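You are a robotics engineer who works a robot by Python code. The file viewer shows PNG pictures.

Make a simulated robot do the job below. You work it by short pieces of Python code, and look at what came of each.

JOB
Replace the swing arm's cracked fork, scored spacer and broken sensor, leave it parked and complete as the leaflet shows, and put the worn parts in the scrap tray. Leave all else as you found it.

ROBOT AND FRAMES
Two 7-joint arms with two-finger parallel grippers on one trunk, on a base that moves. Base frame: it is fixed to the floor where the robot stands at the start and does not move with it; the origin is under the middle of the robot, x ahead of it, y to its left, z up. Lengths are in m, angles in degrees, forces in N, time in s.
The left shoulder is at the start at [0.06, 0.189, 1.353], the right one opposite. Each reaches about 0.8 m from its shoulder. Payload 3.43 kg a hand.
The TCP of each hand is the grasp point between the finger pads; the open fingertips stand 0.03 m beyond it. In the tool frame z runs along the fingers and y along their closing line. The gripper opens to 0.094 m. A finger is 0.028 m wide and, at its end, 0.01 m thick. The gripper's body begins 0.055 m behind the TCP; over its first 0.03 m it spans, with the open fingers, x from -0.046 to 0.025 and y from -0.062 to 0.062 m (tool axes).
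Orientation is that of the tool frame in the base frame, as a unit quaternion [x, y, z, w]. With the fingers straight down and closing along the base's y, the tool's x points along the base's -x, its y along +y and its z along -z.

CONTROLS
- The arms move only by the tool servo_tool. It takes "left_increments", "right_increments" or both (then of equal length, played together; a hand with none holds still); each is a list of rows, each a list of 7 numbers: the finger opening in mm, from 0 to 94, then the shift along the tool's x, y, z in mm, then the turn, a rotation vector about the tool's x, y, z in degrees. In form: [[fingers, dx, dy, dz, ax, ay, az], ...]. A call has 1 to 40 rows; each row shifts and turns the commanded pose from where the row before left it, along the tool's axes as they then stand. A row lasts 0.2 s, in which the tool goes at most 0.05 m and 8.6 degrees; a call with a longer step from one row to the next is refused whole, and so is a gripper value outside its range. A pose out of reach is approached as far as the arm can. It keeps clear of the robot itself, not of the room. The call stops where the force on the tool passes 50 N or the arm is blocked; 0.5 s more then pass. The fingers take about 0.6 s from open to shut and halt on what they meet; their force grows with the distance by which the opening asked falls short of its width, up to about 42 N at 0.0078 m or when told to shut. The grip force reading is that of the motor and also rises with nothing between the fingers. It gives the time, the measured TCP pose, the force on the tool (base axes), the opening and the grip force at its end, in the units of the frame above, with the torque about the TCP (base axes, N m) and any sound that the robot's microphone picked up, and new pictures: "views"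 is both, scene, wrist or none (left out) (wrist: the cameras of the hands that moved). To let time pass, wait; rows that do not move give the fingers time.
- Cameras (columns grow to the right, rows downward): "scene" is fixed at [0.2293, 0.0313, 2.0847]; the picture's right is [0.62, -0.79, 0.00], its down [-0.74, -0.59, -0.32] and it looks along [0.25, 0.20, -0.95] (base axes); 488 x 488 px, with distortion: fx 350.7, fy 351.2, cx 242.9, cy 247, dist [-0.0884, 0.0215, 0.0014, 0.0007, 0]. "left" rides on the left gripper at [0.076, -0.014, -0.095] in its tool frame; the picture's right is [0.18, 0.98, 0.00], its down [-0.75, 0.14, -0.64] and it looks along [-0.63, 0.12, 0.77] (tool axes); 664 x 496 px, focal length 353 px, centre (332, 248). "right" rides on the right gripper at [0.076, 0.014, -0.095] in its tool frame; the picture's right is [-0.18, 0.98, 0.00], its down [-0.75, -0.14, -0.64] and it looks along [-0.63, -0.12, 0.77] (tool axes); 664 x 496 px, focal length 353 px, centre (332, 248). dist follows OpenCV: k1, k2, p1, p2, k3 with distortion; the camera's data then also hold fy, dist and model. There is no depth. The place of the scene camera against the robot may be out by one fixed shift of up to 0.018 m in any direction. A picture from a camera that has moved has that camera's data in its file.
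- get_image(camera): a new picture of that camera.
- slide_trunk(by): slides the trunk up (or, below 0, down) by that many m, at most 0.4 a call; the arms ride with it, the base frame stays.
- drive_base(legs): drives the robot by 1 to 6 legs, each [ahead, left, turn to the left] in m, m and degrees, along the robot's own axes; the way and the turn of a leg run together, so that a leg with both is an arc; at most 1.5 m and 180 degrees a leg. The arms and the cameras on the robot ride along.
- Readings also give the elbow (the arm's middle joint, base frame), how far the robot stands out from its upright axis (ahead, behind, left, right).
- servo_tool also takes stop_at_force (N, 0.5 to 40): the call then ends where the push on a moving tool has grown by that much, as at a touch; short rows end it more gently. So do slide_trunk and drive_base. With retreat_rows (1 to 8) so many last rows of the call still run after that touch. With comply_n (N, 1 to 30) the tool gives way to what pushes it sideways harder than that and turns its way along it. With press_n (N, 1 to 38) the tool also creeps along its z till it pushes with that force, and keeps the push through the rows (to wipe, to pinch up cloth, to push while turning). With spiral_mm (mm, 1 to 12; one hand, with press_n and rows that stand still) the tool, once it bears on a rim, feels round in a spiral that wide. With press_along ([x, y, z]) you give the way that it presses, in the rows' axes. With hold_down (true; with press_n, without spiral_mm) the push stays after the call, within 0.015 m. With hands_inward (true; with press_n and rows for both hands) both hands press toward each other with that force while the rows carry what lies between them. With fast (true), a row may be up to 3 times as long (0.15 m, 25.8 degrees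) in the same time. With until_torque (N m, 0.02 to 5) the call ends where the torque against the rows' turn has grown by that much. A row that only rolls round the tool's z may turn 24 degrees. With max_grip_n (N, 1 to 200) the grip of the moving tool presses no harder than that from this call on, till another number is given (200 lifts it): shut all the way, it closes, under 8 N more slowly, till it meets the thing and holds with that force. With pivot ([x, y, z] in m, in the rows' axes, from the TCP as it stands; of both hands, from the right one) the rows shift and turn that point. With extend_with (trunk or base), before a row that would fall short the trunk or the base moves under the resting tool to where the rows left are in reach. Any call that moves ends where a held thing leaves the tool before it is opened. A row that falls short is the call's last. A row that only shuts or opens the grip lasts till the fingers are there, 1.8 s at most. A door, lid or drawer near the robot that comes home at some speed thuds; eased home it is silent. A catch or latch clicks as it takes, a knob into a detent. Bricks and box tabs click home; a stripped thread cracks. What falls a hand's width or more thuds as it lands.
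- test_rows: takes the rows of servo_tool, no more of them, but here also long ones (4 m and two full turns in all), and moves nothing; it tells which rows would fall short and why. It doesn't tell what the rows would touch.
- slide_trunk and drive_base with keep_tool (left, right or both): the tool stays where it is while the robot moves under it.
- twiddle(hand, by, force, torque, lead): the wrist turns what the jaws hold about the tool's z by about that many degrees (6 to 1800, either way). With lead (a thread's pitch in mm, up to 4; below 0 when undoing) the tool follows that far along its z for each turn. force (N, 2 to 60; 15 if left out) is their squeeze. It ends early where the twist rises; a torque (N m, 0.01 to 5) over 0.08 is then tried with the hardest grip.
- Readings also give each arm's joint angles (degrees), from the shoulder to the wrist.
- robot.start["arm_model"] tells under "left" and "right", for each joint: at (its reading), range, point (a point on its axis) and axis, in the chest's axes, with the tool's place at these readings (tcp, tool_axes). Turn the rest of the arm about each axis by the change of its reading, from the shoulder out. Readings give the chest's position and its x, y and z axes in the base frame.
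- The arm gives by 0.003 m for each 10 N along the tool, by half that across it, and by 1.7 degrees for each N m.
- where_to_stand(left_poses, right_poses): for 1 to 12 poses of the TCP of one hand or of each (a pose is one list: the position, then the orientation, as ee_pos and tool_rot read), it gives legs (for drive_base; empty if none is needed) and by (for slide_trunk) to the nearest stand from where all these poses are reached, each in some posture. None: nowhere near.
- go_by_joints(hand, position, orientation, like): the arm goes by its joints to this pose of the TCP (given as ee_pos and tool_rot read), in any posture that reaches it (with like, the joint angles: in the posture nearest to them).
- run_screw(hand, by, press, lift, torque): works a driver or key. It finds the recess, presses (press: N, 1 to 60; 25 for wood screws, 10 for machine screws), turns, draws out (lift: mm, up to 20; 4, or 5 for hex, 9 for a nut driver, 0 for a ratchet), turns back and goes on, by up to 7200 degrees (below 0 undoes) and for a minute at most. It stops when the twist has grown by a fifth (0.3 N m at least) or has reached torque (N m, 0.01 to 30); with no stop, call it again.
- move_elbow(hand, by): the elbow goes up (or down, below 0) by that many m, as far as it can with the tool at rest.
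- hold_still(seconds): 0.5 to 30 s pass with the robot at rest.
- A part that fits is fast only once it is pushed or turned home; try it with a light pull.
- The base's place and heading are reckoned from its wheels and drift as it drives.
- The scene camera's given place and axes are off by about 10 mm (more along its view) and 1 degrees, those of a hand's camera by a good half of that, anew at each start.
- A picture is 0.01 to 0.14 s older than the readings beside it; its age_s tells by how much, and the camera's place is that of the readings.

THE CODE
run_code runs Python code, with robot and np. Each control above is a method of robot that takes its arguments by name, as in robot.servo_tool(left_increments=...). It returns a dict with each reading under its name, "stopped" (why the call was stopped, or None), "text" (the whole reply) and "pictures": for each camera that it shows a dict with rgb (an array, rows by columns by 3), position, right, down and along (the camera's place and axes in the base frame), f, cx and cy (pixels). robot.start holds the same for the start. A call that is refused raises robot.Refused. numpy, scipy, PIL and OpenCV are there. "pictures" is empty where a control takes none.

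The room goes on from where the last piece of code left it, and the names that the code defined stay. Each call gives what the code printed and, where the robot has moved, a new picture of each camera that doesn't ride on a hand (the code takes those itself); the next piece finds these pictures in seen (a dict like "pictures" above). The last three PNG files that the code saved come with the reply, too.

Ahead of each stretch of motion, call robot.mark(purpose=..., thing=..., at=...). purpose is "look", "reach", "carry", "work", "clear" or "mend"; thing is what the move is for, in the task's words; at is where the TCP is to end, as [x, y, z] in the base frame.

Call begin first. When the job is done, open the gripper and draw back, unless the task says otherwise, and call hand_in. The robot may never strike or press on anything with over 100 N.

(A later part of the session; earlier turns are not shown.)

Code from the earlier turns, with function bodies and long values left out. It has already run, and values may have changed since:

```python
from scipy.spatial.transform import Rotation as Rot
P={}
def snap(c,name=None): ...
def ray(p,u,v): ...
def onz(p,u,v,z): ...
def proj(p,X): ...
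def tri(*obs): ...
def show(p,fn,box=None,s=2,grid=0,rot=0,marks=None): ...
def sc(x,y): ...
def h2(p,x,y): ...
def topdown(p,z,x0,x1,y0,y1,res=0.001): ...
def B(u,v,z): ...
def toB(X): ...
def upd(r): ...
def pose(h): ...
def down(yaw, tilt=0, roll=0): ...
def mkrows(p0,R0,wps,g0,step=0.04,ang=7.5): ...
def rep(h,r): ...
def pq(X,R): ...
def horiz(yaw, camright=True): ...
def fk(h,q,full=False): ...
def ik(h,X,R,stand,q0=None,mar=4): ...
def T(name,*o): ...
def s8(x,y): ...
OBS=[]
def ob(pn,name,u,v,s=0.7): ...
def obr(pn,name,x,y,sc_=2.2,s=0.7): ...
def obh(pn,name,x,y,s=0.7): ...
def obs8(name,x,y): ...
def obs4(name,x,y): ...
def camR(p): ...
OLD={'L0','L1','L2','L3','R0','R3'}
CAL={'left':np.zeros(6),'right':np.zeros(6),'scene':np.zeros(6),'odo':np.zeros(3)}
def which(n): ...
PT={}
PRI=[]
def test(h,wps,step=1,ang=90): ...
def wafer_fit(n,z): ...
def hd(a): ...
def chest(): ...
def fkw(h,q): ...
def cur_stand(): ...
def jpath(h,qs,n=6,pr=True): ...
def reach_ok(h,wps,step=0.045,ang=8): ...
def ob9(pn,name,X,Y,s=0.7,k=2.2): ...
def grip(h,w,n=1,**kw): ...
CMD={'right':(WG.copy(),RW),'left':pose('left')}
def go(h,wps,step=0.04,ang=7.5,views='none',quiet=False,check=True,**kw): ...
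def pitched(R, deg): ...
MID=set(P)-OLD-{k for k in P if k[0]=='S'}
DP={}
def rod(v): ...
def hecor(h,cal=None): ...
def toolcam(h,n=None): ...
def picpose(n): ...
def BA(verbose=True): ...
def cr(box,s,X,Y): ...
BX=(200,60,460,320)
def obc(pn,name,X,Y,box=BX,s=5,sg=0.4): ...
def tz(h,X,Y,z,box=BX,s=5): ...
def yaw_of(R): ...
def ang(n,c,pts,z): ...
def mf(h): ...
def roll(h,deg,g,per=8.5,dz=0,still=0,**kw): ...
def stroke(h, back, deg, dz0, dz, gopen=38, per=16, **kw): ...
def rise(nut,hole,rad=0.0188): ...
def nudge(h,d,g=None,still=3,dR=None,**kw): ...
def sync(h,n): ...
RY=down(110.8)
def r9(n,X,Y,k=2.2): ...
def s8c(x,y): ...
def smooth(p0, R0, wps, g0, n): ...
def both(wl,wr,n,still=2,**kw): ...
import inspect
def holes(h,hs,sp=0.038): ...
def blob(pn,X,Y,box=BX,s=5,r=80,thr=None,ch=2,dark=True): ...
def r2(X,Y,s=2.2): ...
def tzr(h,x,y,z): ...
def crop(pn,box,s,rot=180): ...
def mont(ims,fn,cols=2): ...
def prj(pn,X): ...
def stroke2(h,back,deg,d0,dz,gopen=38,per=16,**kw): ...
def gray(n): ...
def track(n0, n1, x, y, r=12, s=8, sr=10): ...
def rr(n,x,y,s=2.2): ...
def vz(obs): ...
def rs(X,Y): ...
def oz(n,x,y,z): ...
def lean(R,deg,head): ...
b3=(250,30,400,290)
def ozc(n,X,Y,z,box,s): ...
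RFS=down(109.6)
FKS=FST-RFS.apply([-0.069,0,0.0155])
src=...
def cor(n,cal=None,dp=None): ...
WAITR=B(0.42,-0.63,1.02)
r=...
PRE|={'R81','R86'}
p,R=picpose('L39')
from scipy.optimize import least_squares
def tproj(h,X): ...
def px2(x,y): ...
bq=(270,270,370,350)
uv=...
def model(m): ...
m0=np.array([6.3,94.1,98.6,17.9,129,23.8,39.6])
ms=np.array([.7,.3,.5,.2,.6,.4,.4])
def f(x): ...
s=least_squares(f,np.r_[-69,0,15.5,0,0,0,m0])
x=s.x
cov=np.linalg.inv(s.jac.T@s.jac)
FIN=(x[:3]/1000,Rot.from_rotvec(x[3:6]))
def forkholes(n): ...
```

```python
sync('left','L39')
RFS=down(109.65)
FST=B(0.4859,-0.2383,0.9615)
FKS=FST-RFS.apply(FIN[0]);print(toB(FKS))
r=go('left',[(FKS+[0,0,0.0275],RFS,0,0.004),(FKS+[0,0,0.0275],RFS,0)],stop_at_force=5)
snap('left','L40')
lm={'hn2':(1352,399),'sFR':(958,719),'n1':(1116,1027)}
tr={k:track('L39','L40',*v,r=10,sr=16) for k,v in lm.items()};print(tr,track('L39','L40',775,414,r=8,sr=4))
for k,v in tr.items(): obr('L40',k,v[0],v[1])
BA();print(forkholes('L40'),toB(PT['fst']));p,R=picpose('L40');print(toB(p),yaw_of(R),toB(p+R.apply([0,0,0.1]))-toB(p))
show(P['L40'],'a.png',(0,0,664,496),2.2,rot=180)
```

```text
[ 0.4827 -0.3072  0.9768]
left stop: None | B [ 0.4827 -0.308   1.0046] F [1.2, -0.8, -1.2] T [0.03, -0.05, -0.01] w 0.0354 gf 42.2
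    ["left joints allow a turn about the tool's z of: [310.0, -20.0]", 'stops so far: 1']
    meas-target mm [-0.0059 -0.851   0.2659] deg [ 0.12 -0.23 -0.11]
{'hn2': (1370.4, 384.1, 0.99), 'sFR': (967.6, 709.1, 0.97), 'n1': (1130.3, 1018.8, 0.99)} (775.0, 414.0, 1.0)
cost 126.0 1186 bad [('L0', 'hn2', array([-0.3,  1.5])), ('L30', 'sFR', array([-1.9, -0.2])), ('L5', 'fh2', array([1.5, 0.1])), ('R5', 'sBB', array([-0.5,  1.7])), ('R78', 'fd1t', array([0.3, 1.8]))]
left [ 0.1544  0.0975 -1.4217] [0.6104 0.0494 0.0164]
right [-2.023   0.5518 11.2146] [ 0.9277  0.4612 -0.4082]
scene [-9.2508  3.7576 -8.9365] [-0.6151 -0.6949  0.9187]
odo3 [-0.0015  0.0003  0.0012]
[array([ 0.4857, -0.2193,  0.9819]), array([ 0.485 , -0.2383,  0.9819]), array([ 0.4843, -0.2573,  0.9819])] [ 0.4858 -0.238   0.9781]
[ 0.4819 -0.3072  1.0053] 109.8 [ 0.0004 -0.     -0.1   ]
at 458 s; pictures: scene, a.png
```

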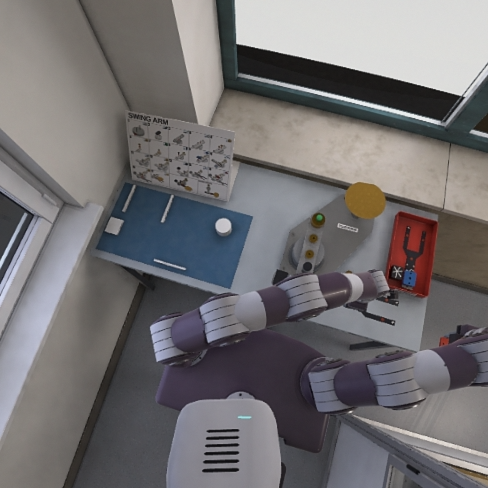

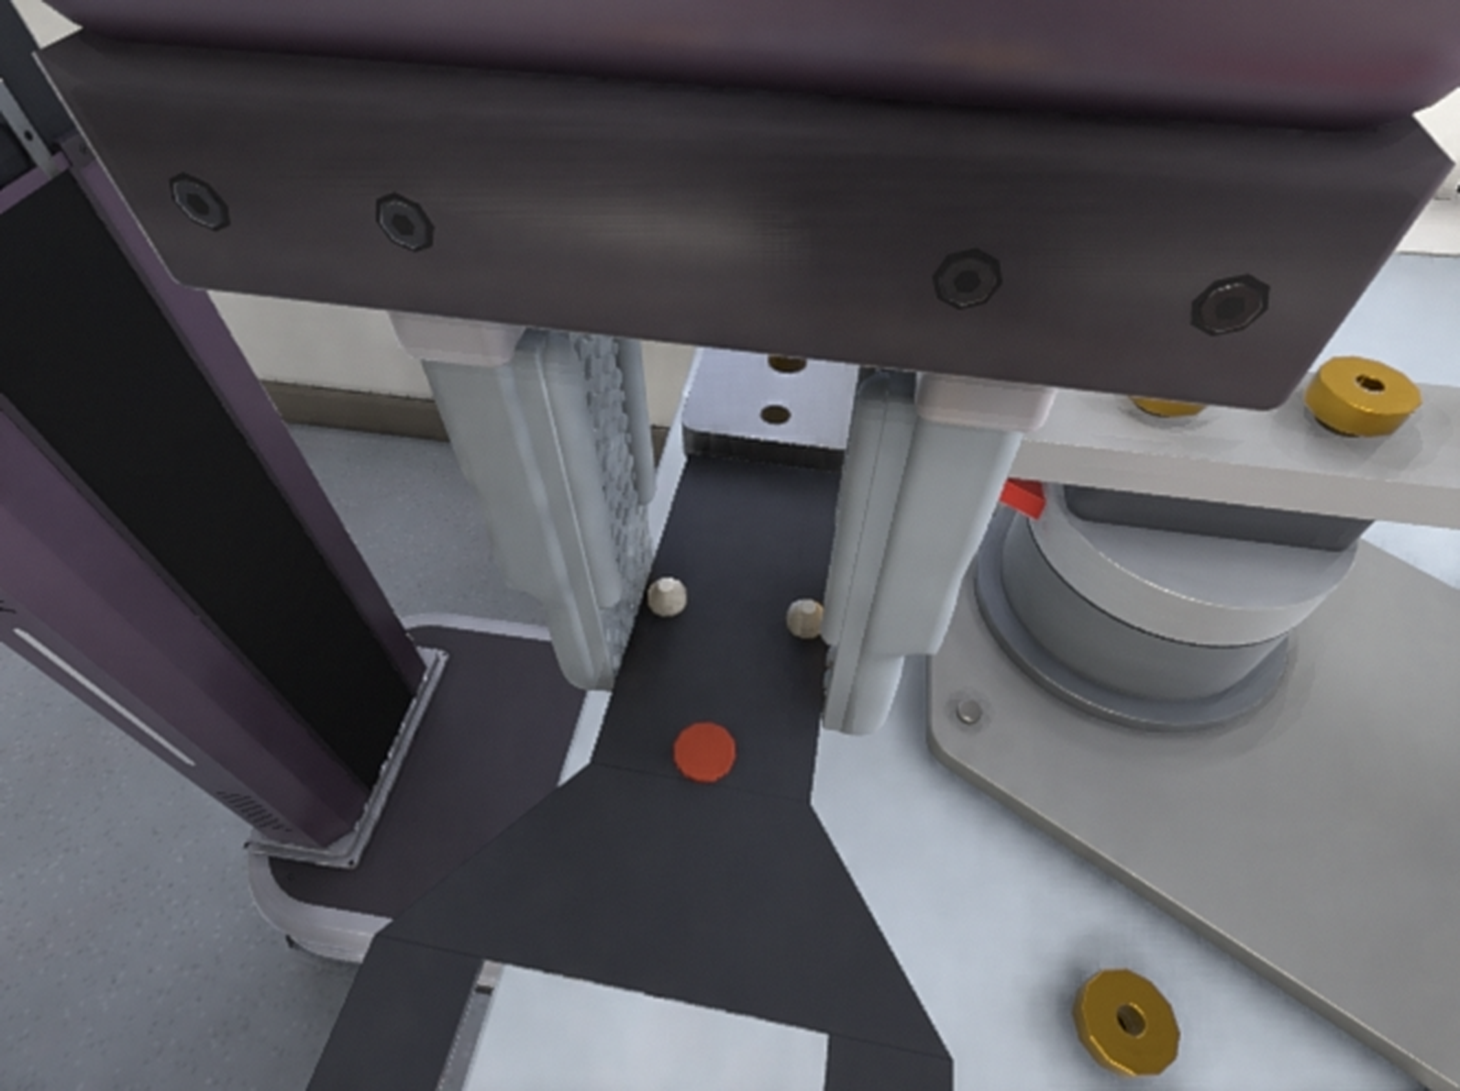

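```python
sync('left','L40')
FKS=B(0.4858,-0.2382,0.9615)-RFS.apply(FIN[0])
r=go('left',[(FKS+[0,0,0.0265],RFS,0,0.002),(FKS+[0,0,0.026],RFS,0,0.001),(FKS+[0,0,-0.0015],RFS,0,0.003)],stop_at_force=6)
snap('left','L41');show(P['L41'],'a.png',(0,0,664,496),2.2,rot=180)
crop('L41',(260,250,380,350),10).save('b.png')
```

```text
left stop: stopped in row 8 (left hand): the force on the tool changed by as much as was asked; the commanded pose now lies on the row's line, as far along as the tool got | B [ 0.484  -0.3072  0.9936] F [2.1, -2.4, -1.0] T [-0.15, -0.06, -0.01] w 0.0354 gf 41.7
    ["left joints allow a turn about the tool's z of: [310.0, -20.0]", 'stops so far: 1', "stopped in row 8 (left hand): the force on the tool changed by as much as was asked; the commanded pose now lies on the row's line, as far along as the tool got"]
    meas-target mm [ 1.3754 -0.171  18.2659] deg [-0.1  -0.35 -0.02]
at 460 s; pictures: scene, a.png, b.png
```

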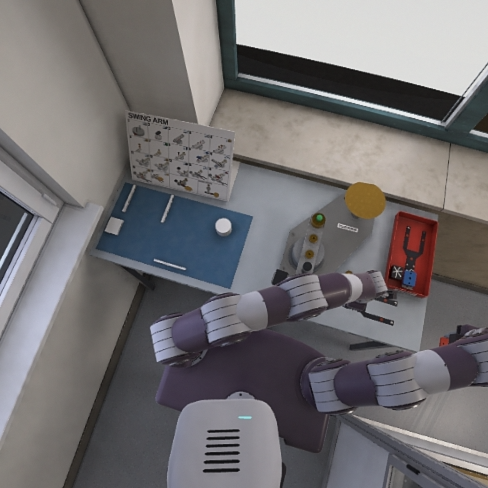

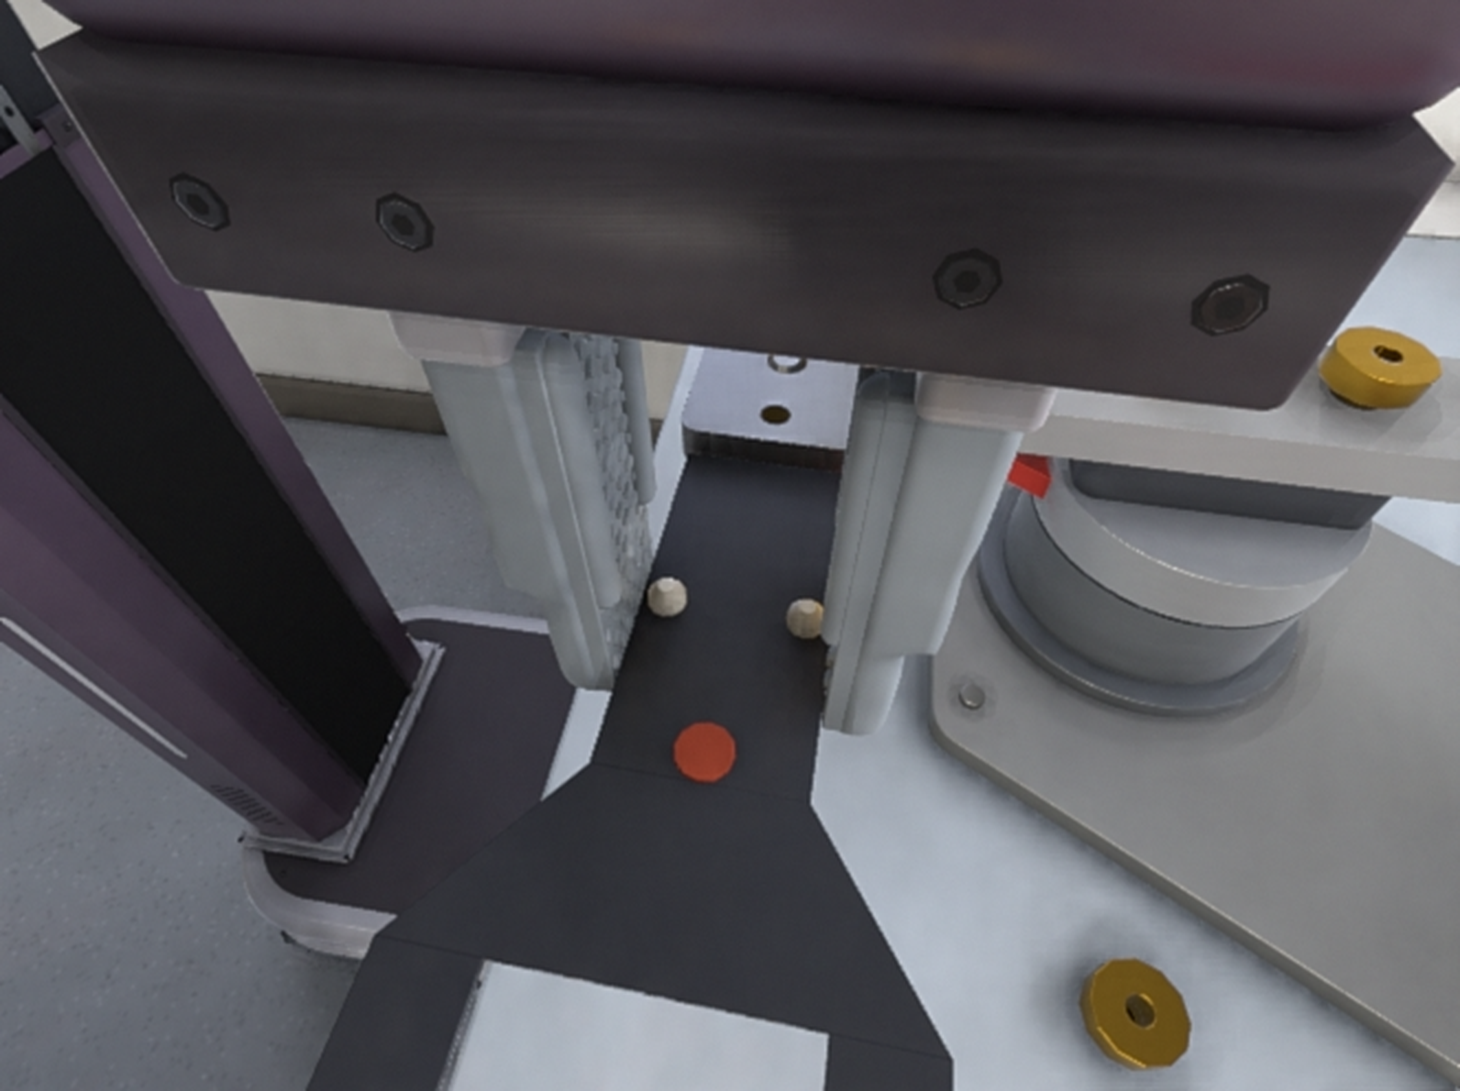

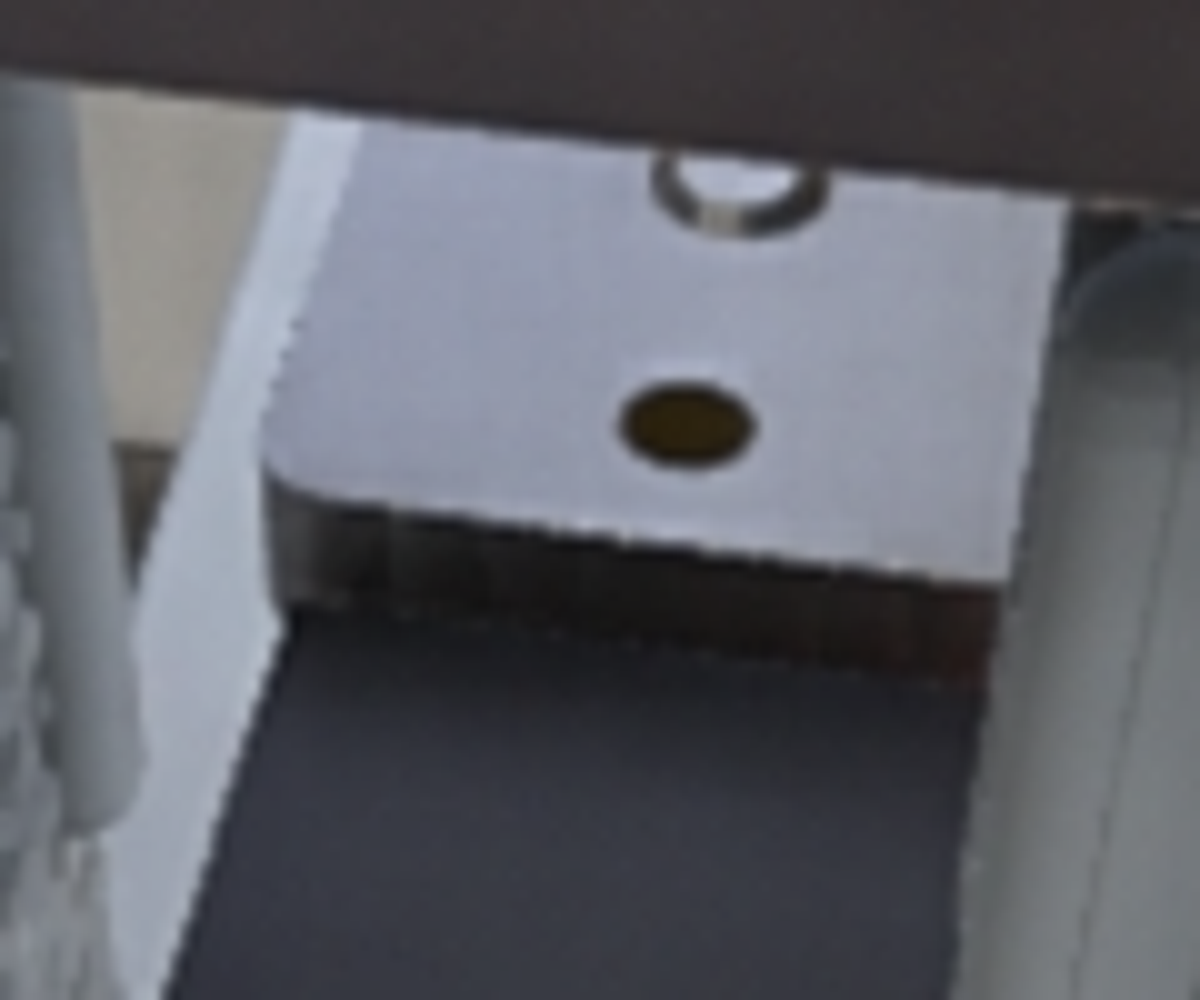

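```python
tr={k:track('L40','L41',*v[:2],r=10,sr=20) for k,v in tr.items()};print(tr)
for k,v in tr.items(): obr('L41',k,v[0],v[1])
BA(False);print(forkholes('L41'));p,R=picpose('L41');print(toB(p),yaw_of(R),toB(p+R.apply([0,0,0.1]))-toB(p))
sync('left','L41')
q=p+B(0.0001,-0.0006,0)
r=go('left',[(q+[0,0,-0.001],R,0,0.001),(q+[0,0,-0.0185],R,0,0.002)],stop_at_force=8)
snap('left','L42');show(P['L42'],'a.png',(0,0,664,496),2.2,rot=180)
crop('L42',(260,250,380,350),10).save('b.png')
```

```text
{'hn2': (1388.6, 354.7, 0.99), 'sFR': (970.4, 693.7, 0.97), 'n1': (1139.6, 1009.4, 0.98)}
[array([ 0.4866, -0.2197,  0.9712]), array([ 0.4859, -0.2387,  0.9712]), array([ 0.4852, -0.2577,  0.9713])]
[ 0.4828 -0.3075  0.9948] 109.8 [ 0.0005 -0.0004 -0.1   ]
left stop: None | B [ 0.4828 -0.3076  0.9798] F [0.9, 0.7, 5.6] T [0.41, -0.02, -0.07] w 0.0354 gf 42.3
    ["left joints allow a turn about the tool's z of: [310.0, -20.0]", 'stops so far: 1']
    meas-target mm [-0.0996  0.4785  3.4604] deg [ 0.4   0.56 -0.27]
at 463 s; pictures: scene, a.png, b.png
```

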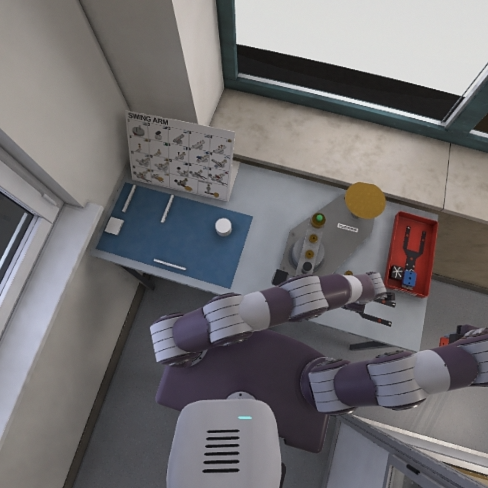

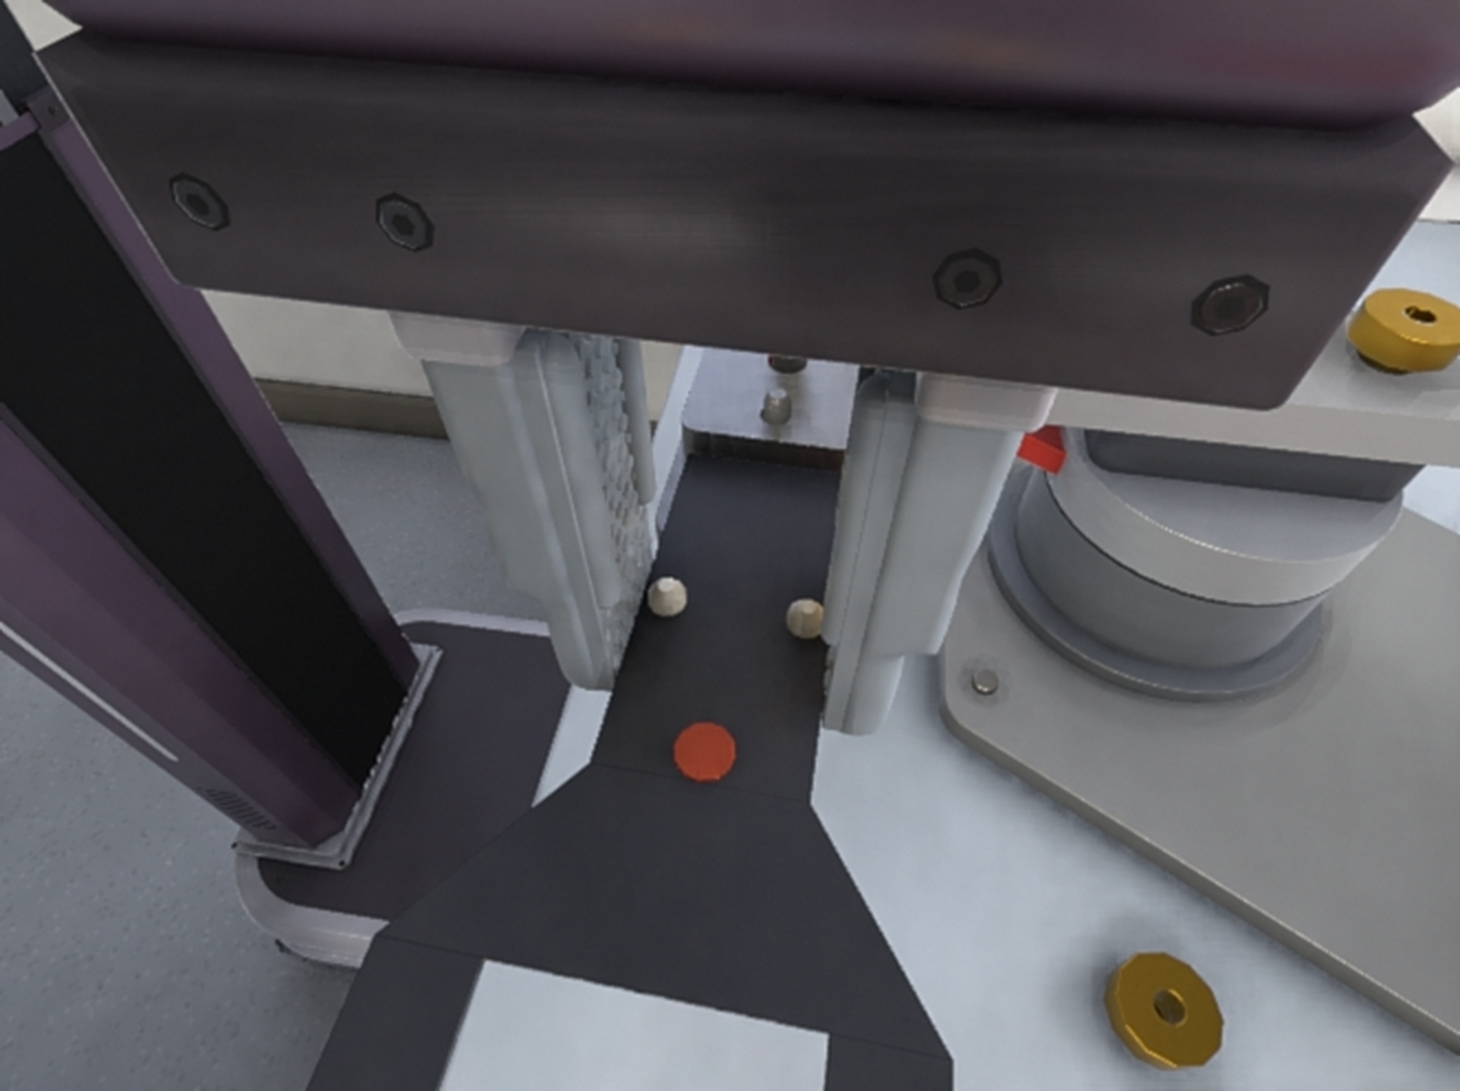

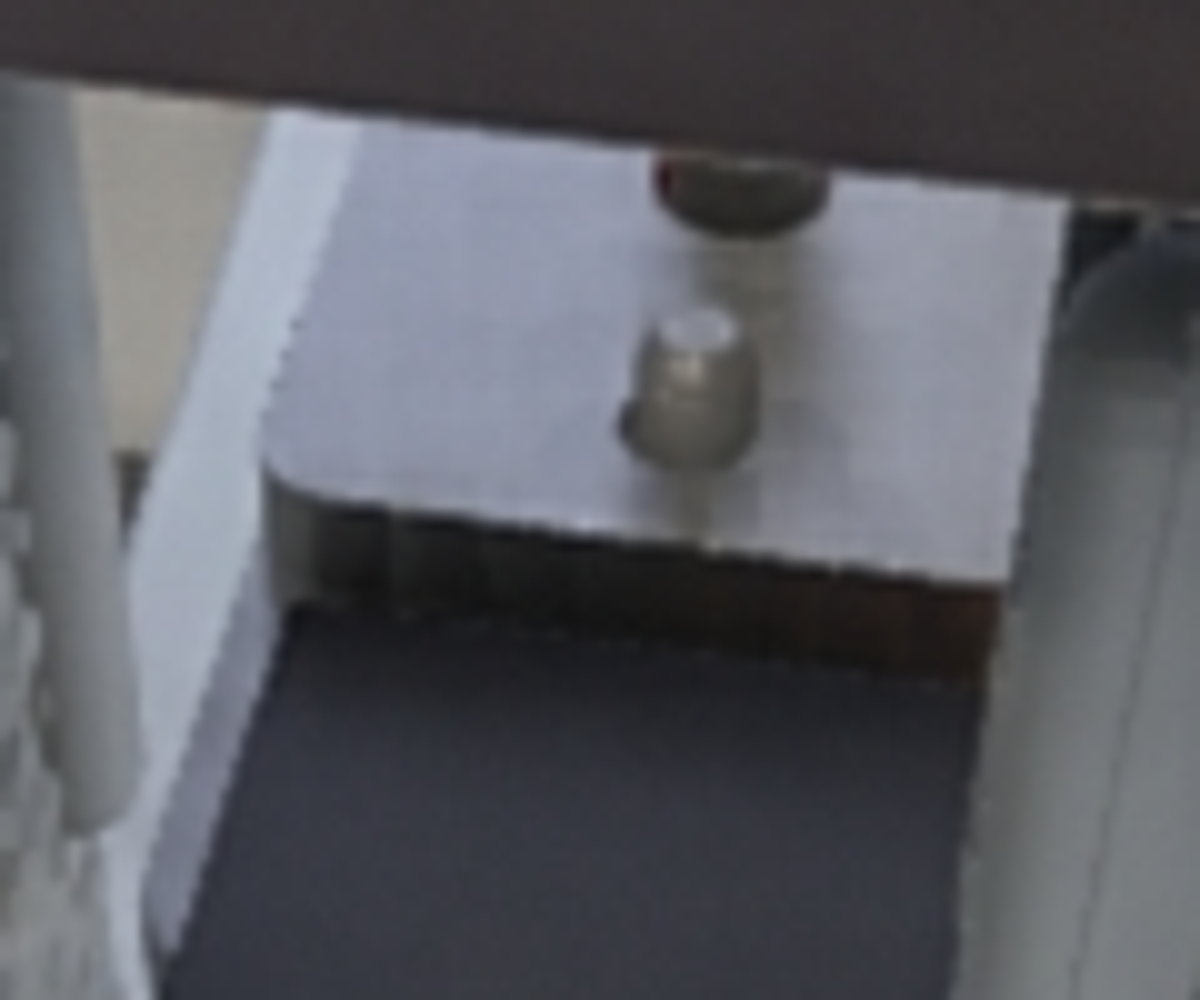

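```python
obr('L42','hn2',1419,315);obr('L42','sFR',985,681);obr('L42','n1',1168,1005)
bq2=(260,250,380,350)
obc('L42','fd2t',697,328,bq2,10)
BA(False);print(forkholes('L42'));p,R=picpose('L42');print(toB(p),yaw_of(R),toB(p+R.apply([0,0,0.1]))-toB(p))
hc=FIN[0]+FIN[1].apply([0.019,0,0])
print(tproj('left',[hc+[0,0,-d/1000] for d in (0,5,6,7,8)]),cr(bq2,10,697,328),cr(bq2,10,687,426))
mont([crop('R39',(280,130,390,260),8),crop('R38',(280,80,390,210),8)],'m2.png')
```

```text
[array([ 0.4868, -0.2197,  0.9568]), array([ 0.486 , -0.2387,  0.9566]), array([ 0.4853, -0.2577,  0.9564])]
[ 0.4829 -0.3077  0.9794] 109.6 [-0.0001  0.0007 -0.1   ]
[[310.9222 306.7791]
 [310.4319 315.0526]
 [310.331  316.7547]
 [310.2292 318.4732]
 [310.1263 320.2082]] (309.8, 316.7) (310.8, 306.9)
at 463 s; pictures: m2.png
```

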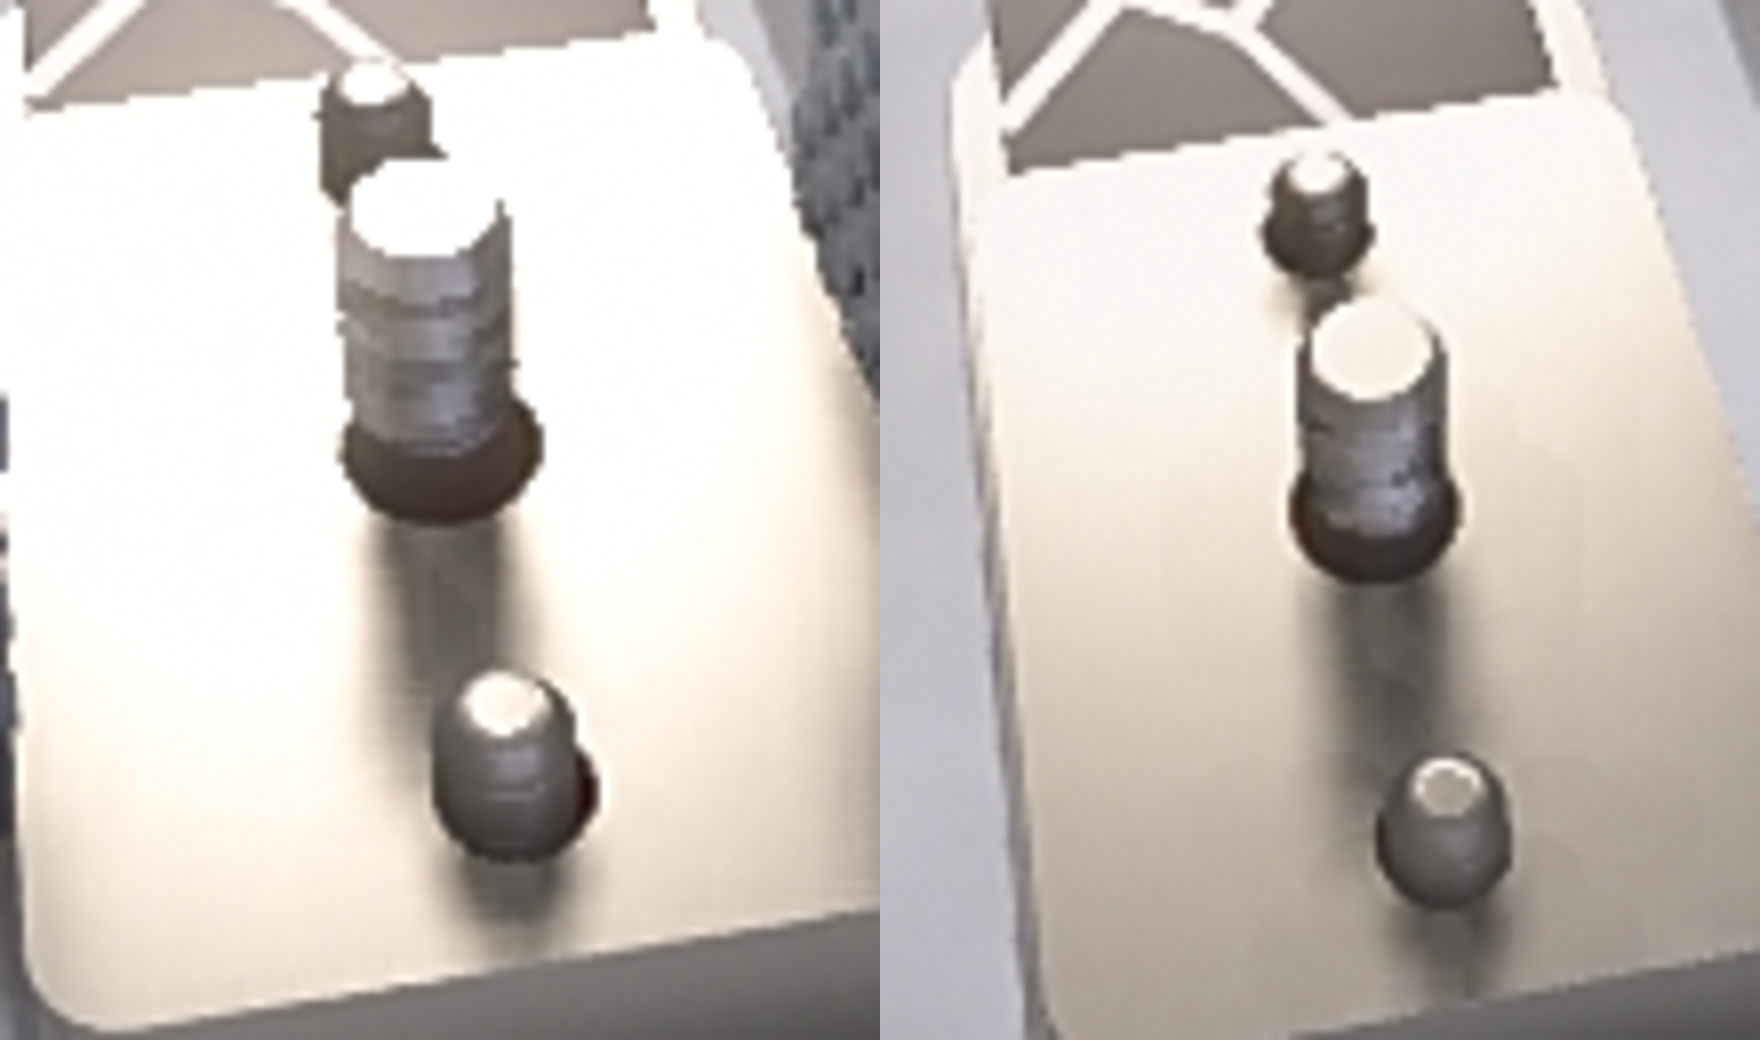

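```python
br=(280,80,390,210)
for nm,top,hole,zt in [('far',(436,172),(437,232),0.969),('stud',(492,350),(495,512),0.978),('near',(565,787),(563,838),0.969)]:
    T=onz(cor('R38'),*cr(br,8,*top),zt)
    zs=np.arange(0.955,0.968,0.0001);e=[np.linalg.norm(onz(cor('R38'),*cr(br,8,*hole),z)[:2]-T[:2]) for z in zs];print(nm,round((zt-zs[np.argmin(e)])*1000,1),toB(T))
```

```text
far 5.5 [ 0.4868 -0.2565  0.969 ]
stud 14.5 [ 0.4871 -0.2374  0.978 ]
near 5.0 [ 0.4876 -0.2187  0.969 ]
at 463 s; pictures: none, as the robot has not moved
```

```python
LREST=B(0.42,0.20,1.08)
robot.mark(purpose='clear',thing='new fork',at=list(map(float,LREST)))
grip('left',47)
p,R=picpose('L42');CMD['left']=(p+[0,0,-0.002],RFS)
r=go('left',[(p+[0,0,0.04],RFS,48,0.02)])
snap('left','L43');show(P['L43'],'a.png',(0,0,664,496),2.2,rot=180)
zc,hc_=holes('right',[tuple(blob('R88',*x,ch=0,r=85)[:2]) if False else x for x in [((706-(664-460)*2.2)*5/2.2,(557-(496-320)*2.2)*5/2.2),((725-(664-460)*2.2)*5/2.2,(648-(496-320)*2.2)*5/2.2),((746-(664-460)*2.2)*5/2.2,(756-(496-320)*2.2)*5/2.2)]])
print(zc,np.round(hc_,4))
RCS=down(109.65);CLS=B(0.4859,-0.2384,0.970)-RCS.apply(hc_[1]);print(toB(CLS))
robot.mark(purpose='carry',thing='red clamp plate',at=list(map(float,CLS)))
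r=both([(B(0.48,-0.24,1.055),RFS,50),(LREST,down(80),60)],[(B(0.47,-0.45,1.035),RY,0),(CLS+B(0,-0.02,0.04),RCS,0),(CLS+[0,0,0.023],RCS,0)],20,still=3)
snap('right','R89');show(P['R89'],'b.png',(0,0,664,496),2.2,rot=180);show(P['R89'],'c.png',BX,5,rot=180)
```

```text
left stop: None | B [ 0.4826 -0.309   0.978 ] F [-0.1, 0.3, -0.2] T [0.01, -0.02, -0.02] w 0.0472 gf 0.0
    ["left joints allow a turn about the tool's z of: [310.0, -20.0]", 'stops so far: 1']
left stop: None | B [ 0.4836 -0.3083  1.0171] F [-0.4, 0.1, -0.5] T [0.01, 0.01, 0.02] w 0.0472 gf 0.1
    ["left joints allow a turn about the tool's z of: [310.0, -20.0]", 'stops so far: 1']
    meas-target mm [ 0.7033 -0.6224 -2.3425] deg [ 0.25 -0.04 -0.27]
0.02248910989889375 [[-0.0161  0.0003  0.0225]
 [ 0.003   0.0001  0.0225]
 [ 0.0219  0.0002  0.0225]]
[ 0.4861 -0.2354  0.9925]
left stop: None | B [0.4235 0.1999 1.0781] F [0.7, -0.2, 0.8] T [0.01, 0.02, 0.01] w 0.0593 gf 0.1
    ["left joints allow a turn about the tool's z of: [210.0, -130.0]", "right joints allow a turn about the tool's z of: [260.0, -80.0]", 'stops so far: 1']
    meas-target mm [ 3.529  -0.0885 -1.9   ] deg [-0.16  0.01 -0.23] [19.2, -4.5, 40.7, 127.7, 0.3, 16.1, 38.8]
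right stop: None | B [ 0.488  -0.2335  1.0181] F [-0.9, -0.3, -0.3] T [-0.02, 0.0, 0.02] w 0.0387 gf 42.3
    ["left joints allow a turn about the tool's z of: [210.0, -130.0]", "right joints allow a turn about the tool's z of: [260.0, -80.0]", 'stops so far: 1']
    meas-target mm [1.8575 1.873  2.6109] deg [ 0.39  0.15 -0.11] [-3.1, 12.2, 44.1, 111.9, 2.2, 11.8, -87.1]
at 471 s; pictures: scene, a.png, b.png, c.png
```

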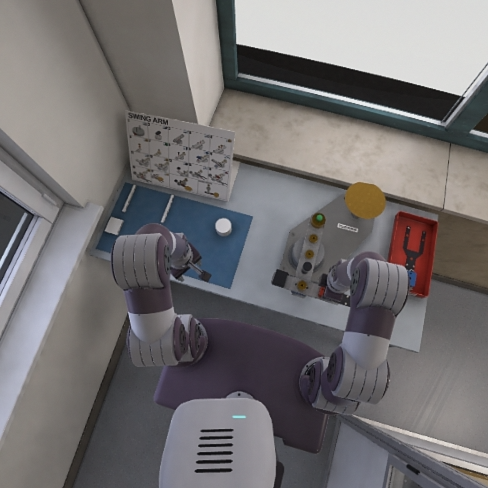

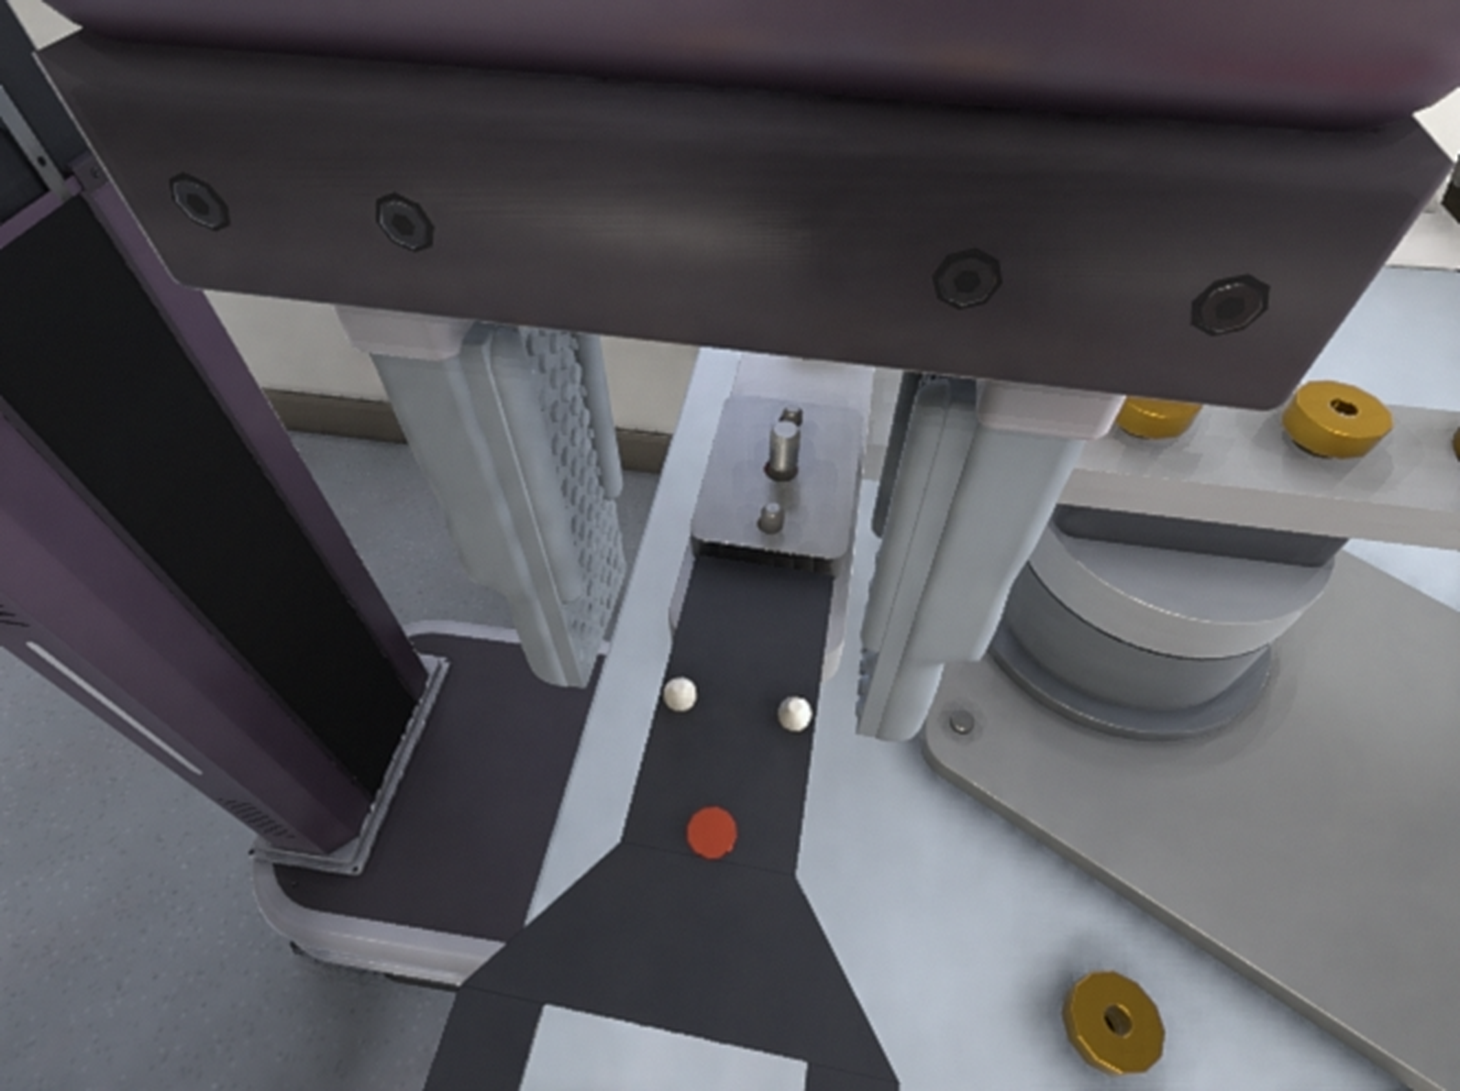

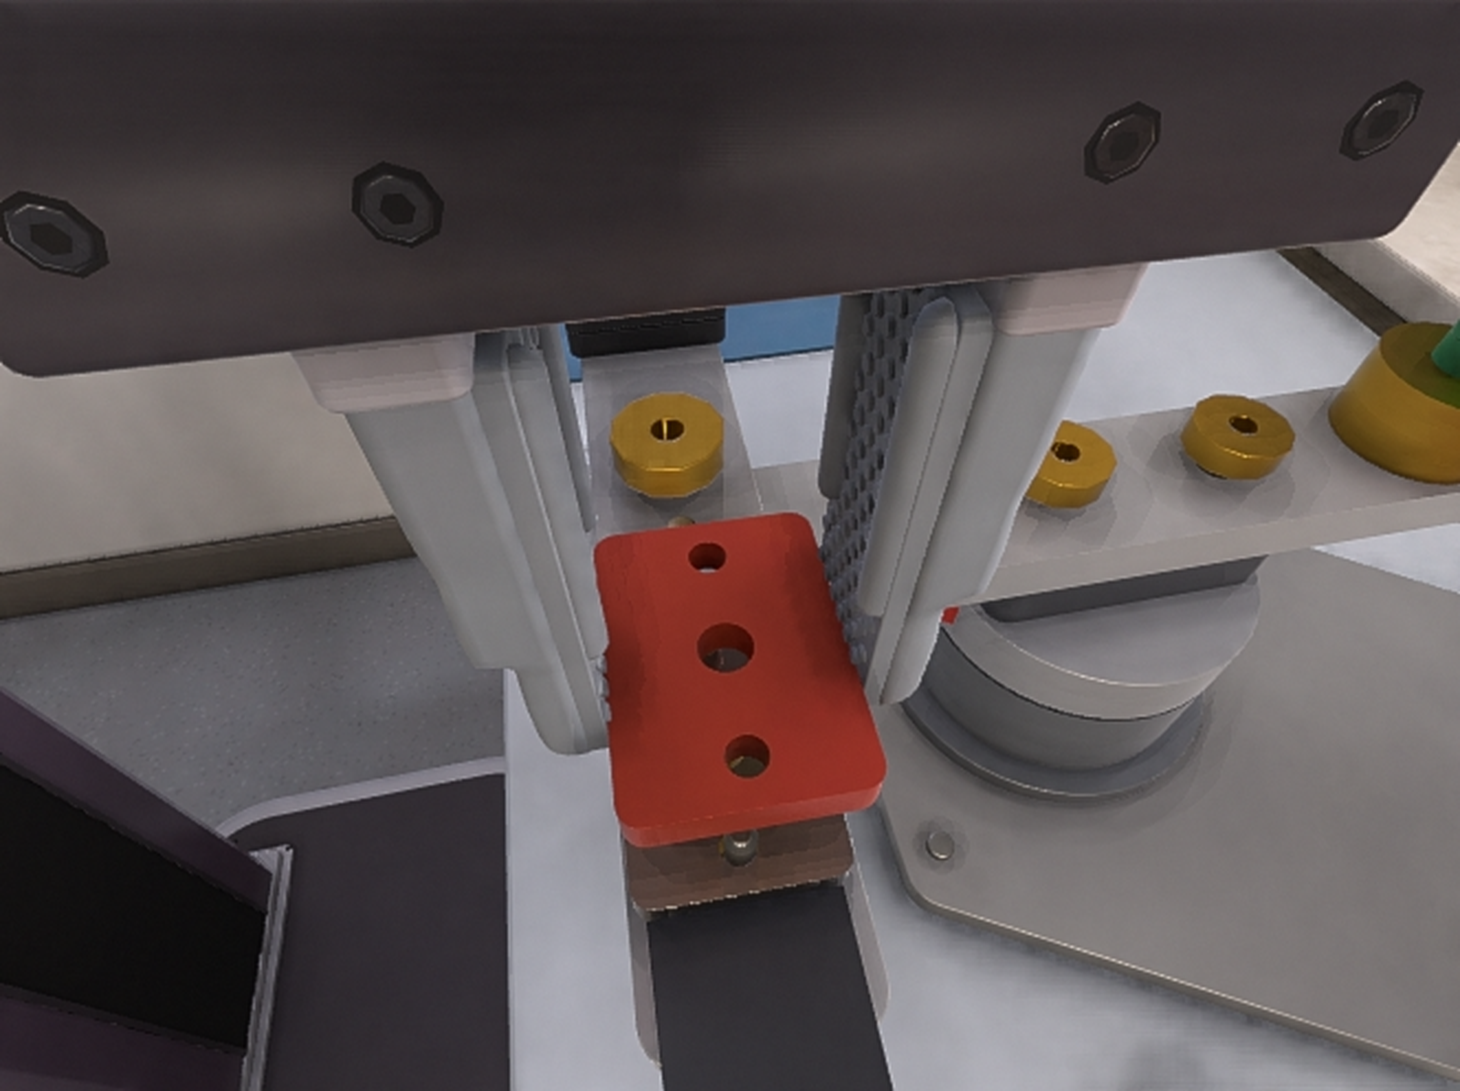

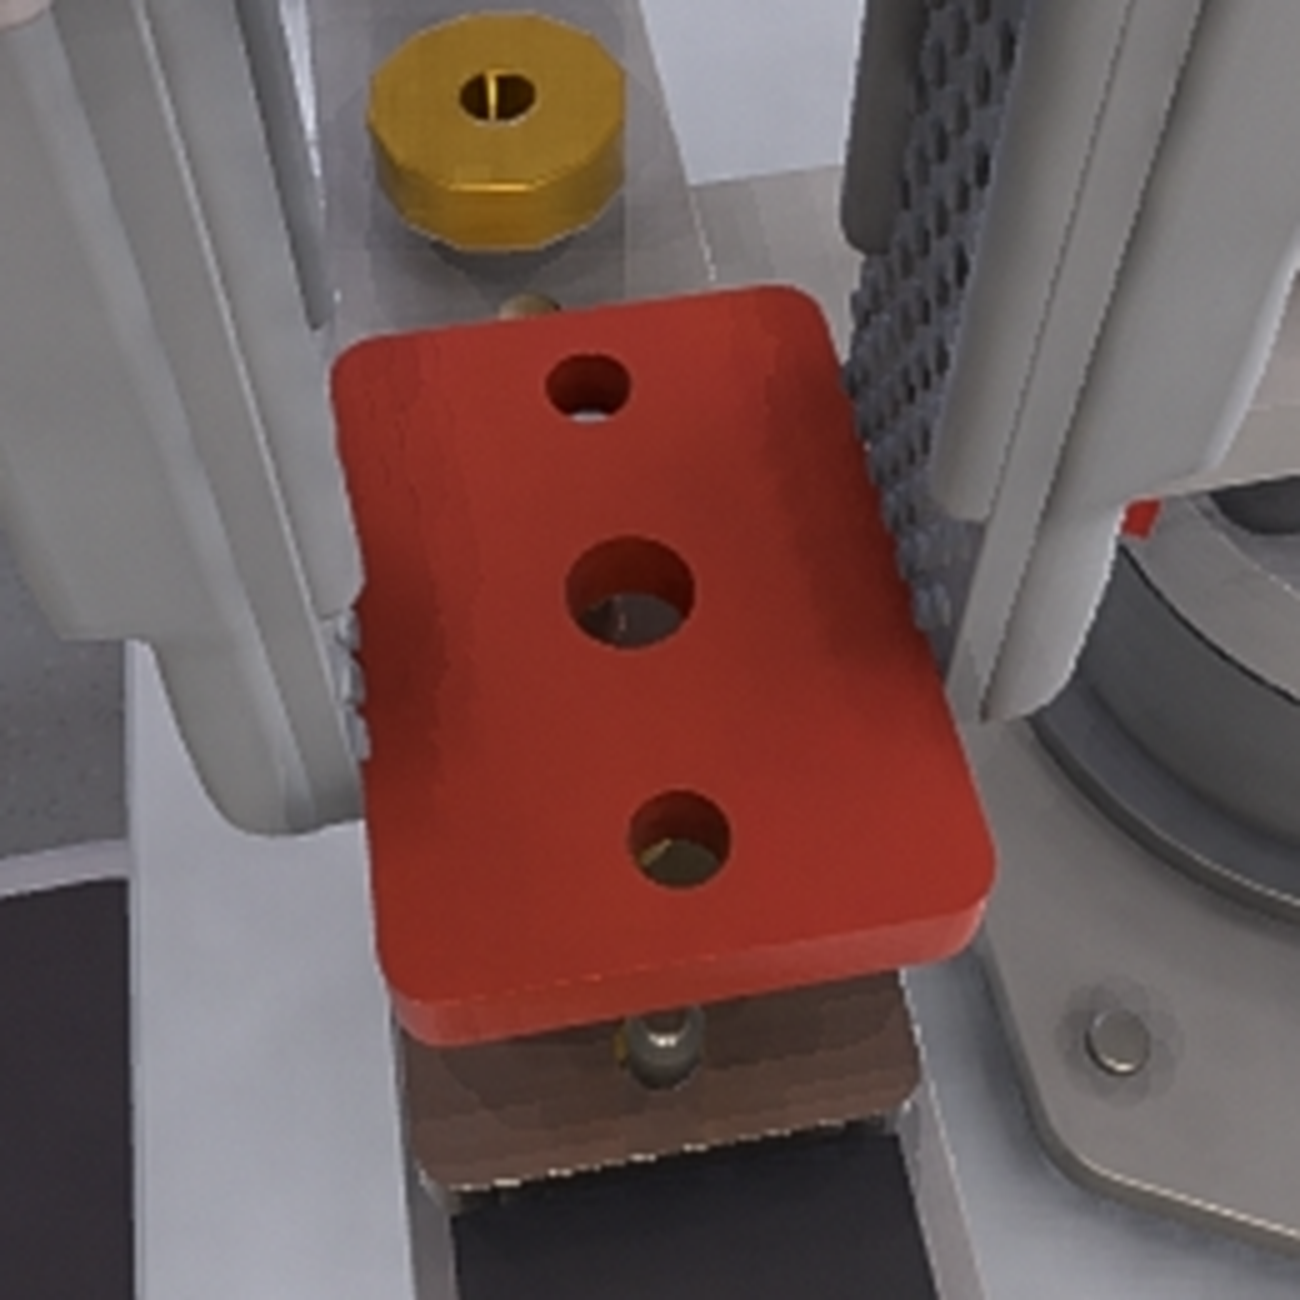

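```python
obr('L43','hn2',1344,408);obr('L43','sFR',961,720);obr('L43','n1',1118,1018);obr('L43','fst',785,429);obr('L43','fd2t',772,507);obr('L43','fd1t',791,412)
obc('R89','lnut2',498,96);obc('R89','fd2t',665,1019);obc('R89','sFR',1119,1039);obr('R89','hn1',1065,451);obr('R89','hn2',1243,424)
BA()
zc,hc_=holes('right',[(588,387),(630,592),(680,839)]);print(zc,np.round(hc_,4))
def clampholes(n):
    p,R=picpose(n);return [toB(p+R.apply(x+[0,0,0.007])).round(4) for x in hc_]
print(clampholes('R89'));p,R=picpose('R89');print(toB(p),yaw_of(R),toB(p+R.apply([0,0,0.1]))-toB(p))
for k in ['fd1t','fst','fd2t']: print(k,toB(PT[k]).round(4))
```

```text
cost 138.3 1246 bad [('L0', 'hn2', array([-0.4,  1.5])), ('L30', 'sFR', array([-1.7, -0.5])), ('L5', 'fh2', array([1.5, 0. ])), ('R5', 'sBB', array([-0.5,  1.7])), ('R78', 'fd1t', array([0.2, 1.6]))]
left [ 0.1512  0.0723 -1.2462] [0.6077 0.0586 0.0306]
right [-2.0278  0.5499 11.334 ] [ 0.9478  0.4591 -0.4053]
scene [-9.0918  3.7801 -8.9353] [-0.6144 -0.7015  0.9167]
odo3 [-0.0012 -0.0012  0.0042]
0.022608491651345194 [[-0.0161 -0.      0.0226]
 [ 0.0029 -0.0001  0.0226]
 [ 0.0219 -0.0001  0.0226]]
[array([ 0.4879, -0.2162,  0.989 ]), array([ 0.4873, -0.2352,  0.9888]), array([ 0.4866, -0.2542,  0.9887])]
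[ 0.4874 -0.2325  1.0185] 109.7 [-0.0003  0.0008 -0.1   ]
fd1t [ 0.4867 -0.219   0.969 ]
fst [ 0.486  -0.2374  0.9784]
fd2t [ 0.4853 -0.2567  0.9694]
at 471 s; pictures: none, as the robot has not moved
```

```python
sync('right','R89')
RCS=down(109.7);CLS=B(0.4860,-0.2377,0.9705)-RCS.apply(hc_[1]);print(toB(CLS))
r=go('right',[(CLS+[0,0,0.0175],RCS,0,0.004),(CLS+[0,0,0.0175],RCS,0)],stop_at_force=5)
snap('right','R90')
lm={'hn2':(1243,424),'sFR':(941,845),'hn1':(1065,451),'lnut2':(667,429)}
tr={k:track('R89','R90',*v,r=9,sr=20) for k,v in lm.items()};print(tr)
tr0={'hn2':(0,0),'sFR':(0,0),'hn1':(0,0),'lnut2':(0,0)}
for k,v in tr.items():
    o=[o for o in OBS if o[0]=='R89' and o[1]==k][0]
    ob('R90',k,o[2]-(v[0]-lm[k][0])/2.2,o[3]-(v[1]-lm[k][1])/2.2,0.5)
BA(False);print(clampholes('R90'),toB(PT['fst']));p,R=picpose('R90');print(toB(p),yaw_of(R),toB(p+R.apply([0,0,0.1]))-toB(p))
show(P['R90'],'c.png',BX,5,rot=180)
```

```text
[ 0.486  -0.2348  0.9931]
right stop: None | B [ 0.4856 -0.2357  1.0099] F [0.2, -1.0, -0.9] T [0.03, 0.01, -0.02] w 0.0387 gf 42.4
    ["right joints allow a turn about the tool's z of: [250.0, -90.0]", 'stops so far: 1']
    meas-target mm [-0.4234 -0.9081 -0.7085] deg [-0.   -0.   -0.16]
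{'hn2': (1258.4, 393.5, 0.99), 'sFR': (947.0, 823.3, 0.96), 'hn1': (1077.9, 419.9, 0.99), 'lnut2': (672.2, 391.3, 0.98)}
[array([ 0.4851, -0.2193,  0.9803]), array([ 0.4845, -0.2383,  0.9803]), array([ 0.4838, -0.2573,  0.9803])] [ 0.486  -0.2374  0.9784]
[ 0.4845 -0.2353  1.0099] 109.6 [-0.0001 -0.0001 -0.1   ]
at 472 s; pictures: scene, c.png
```

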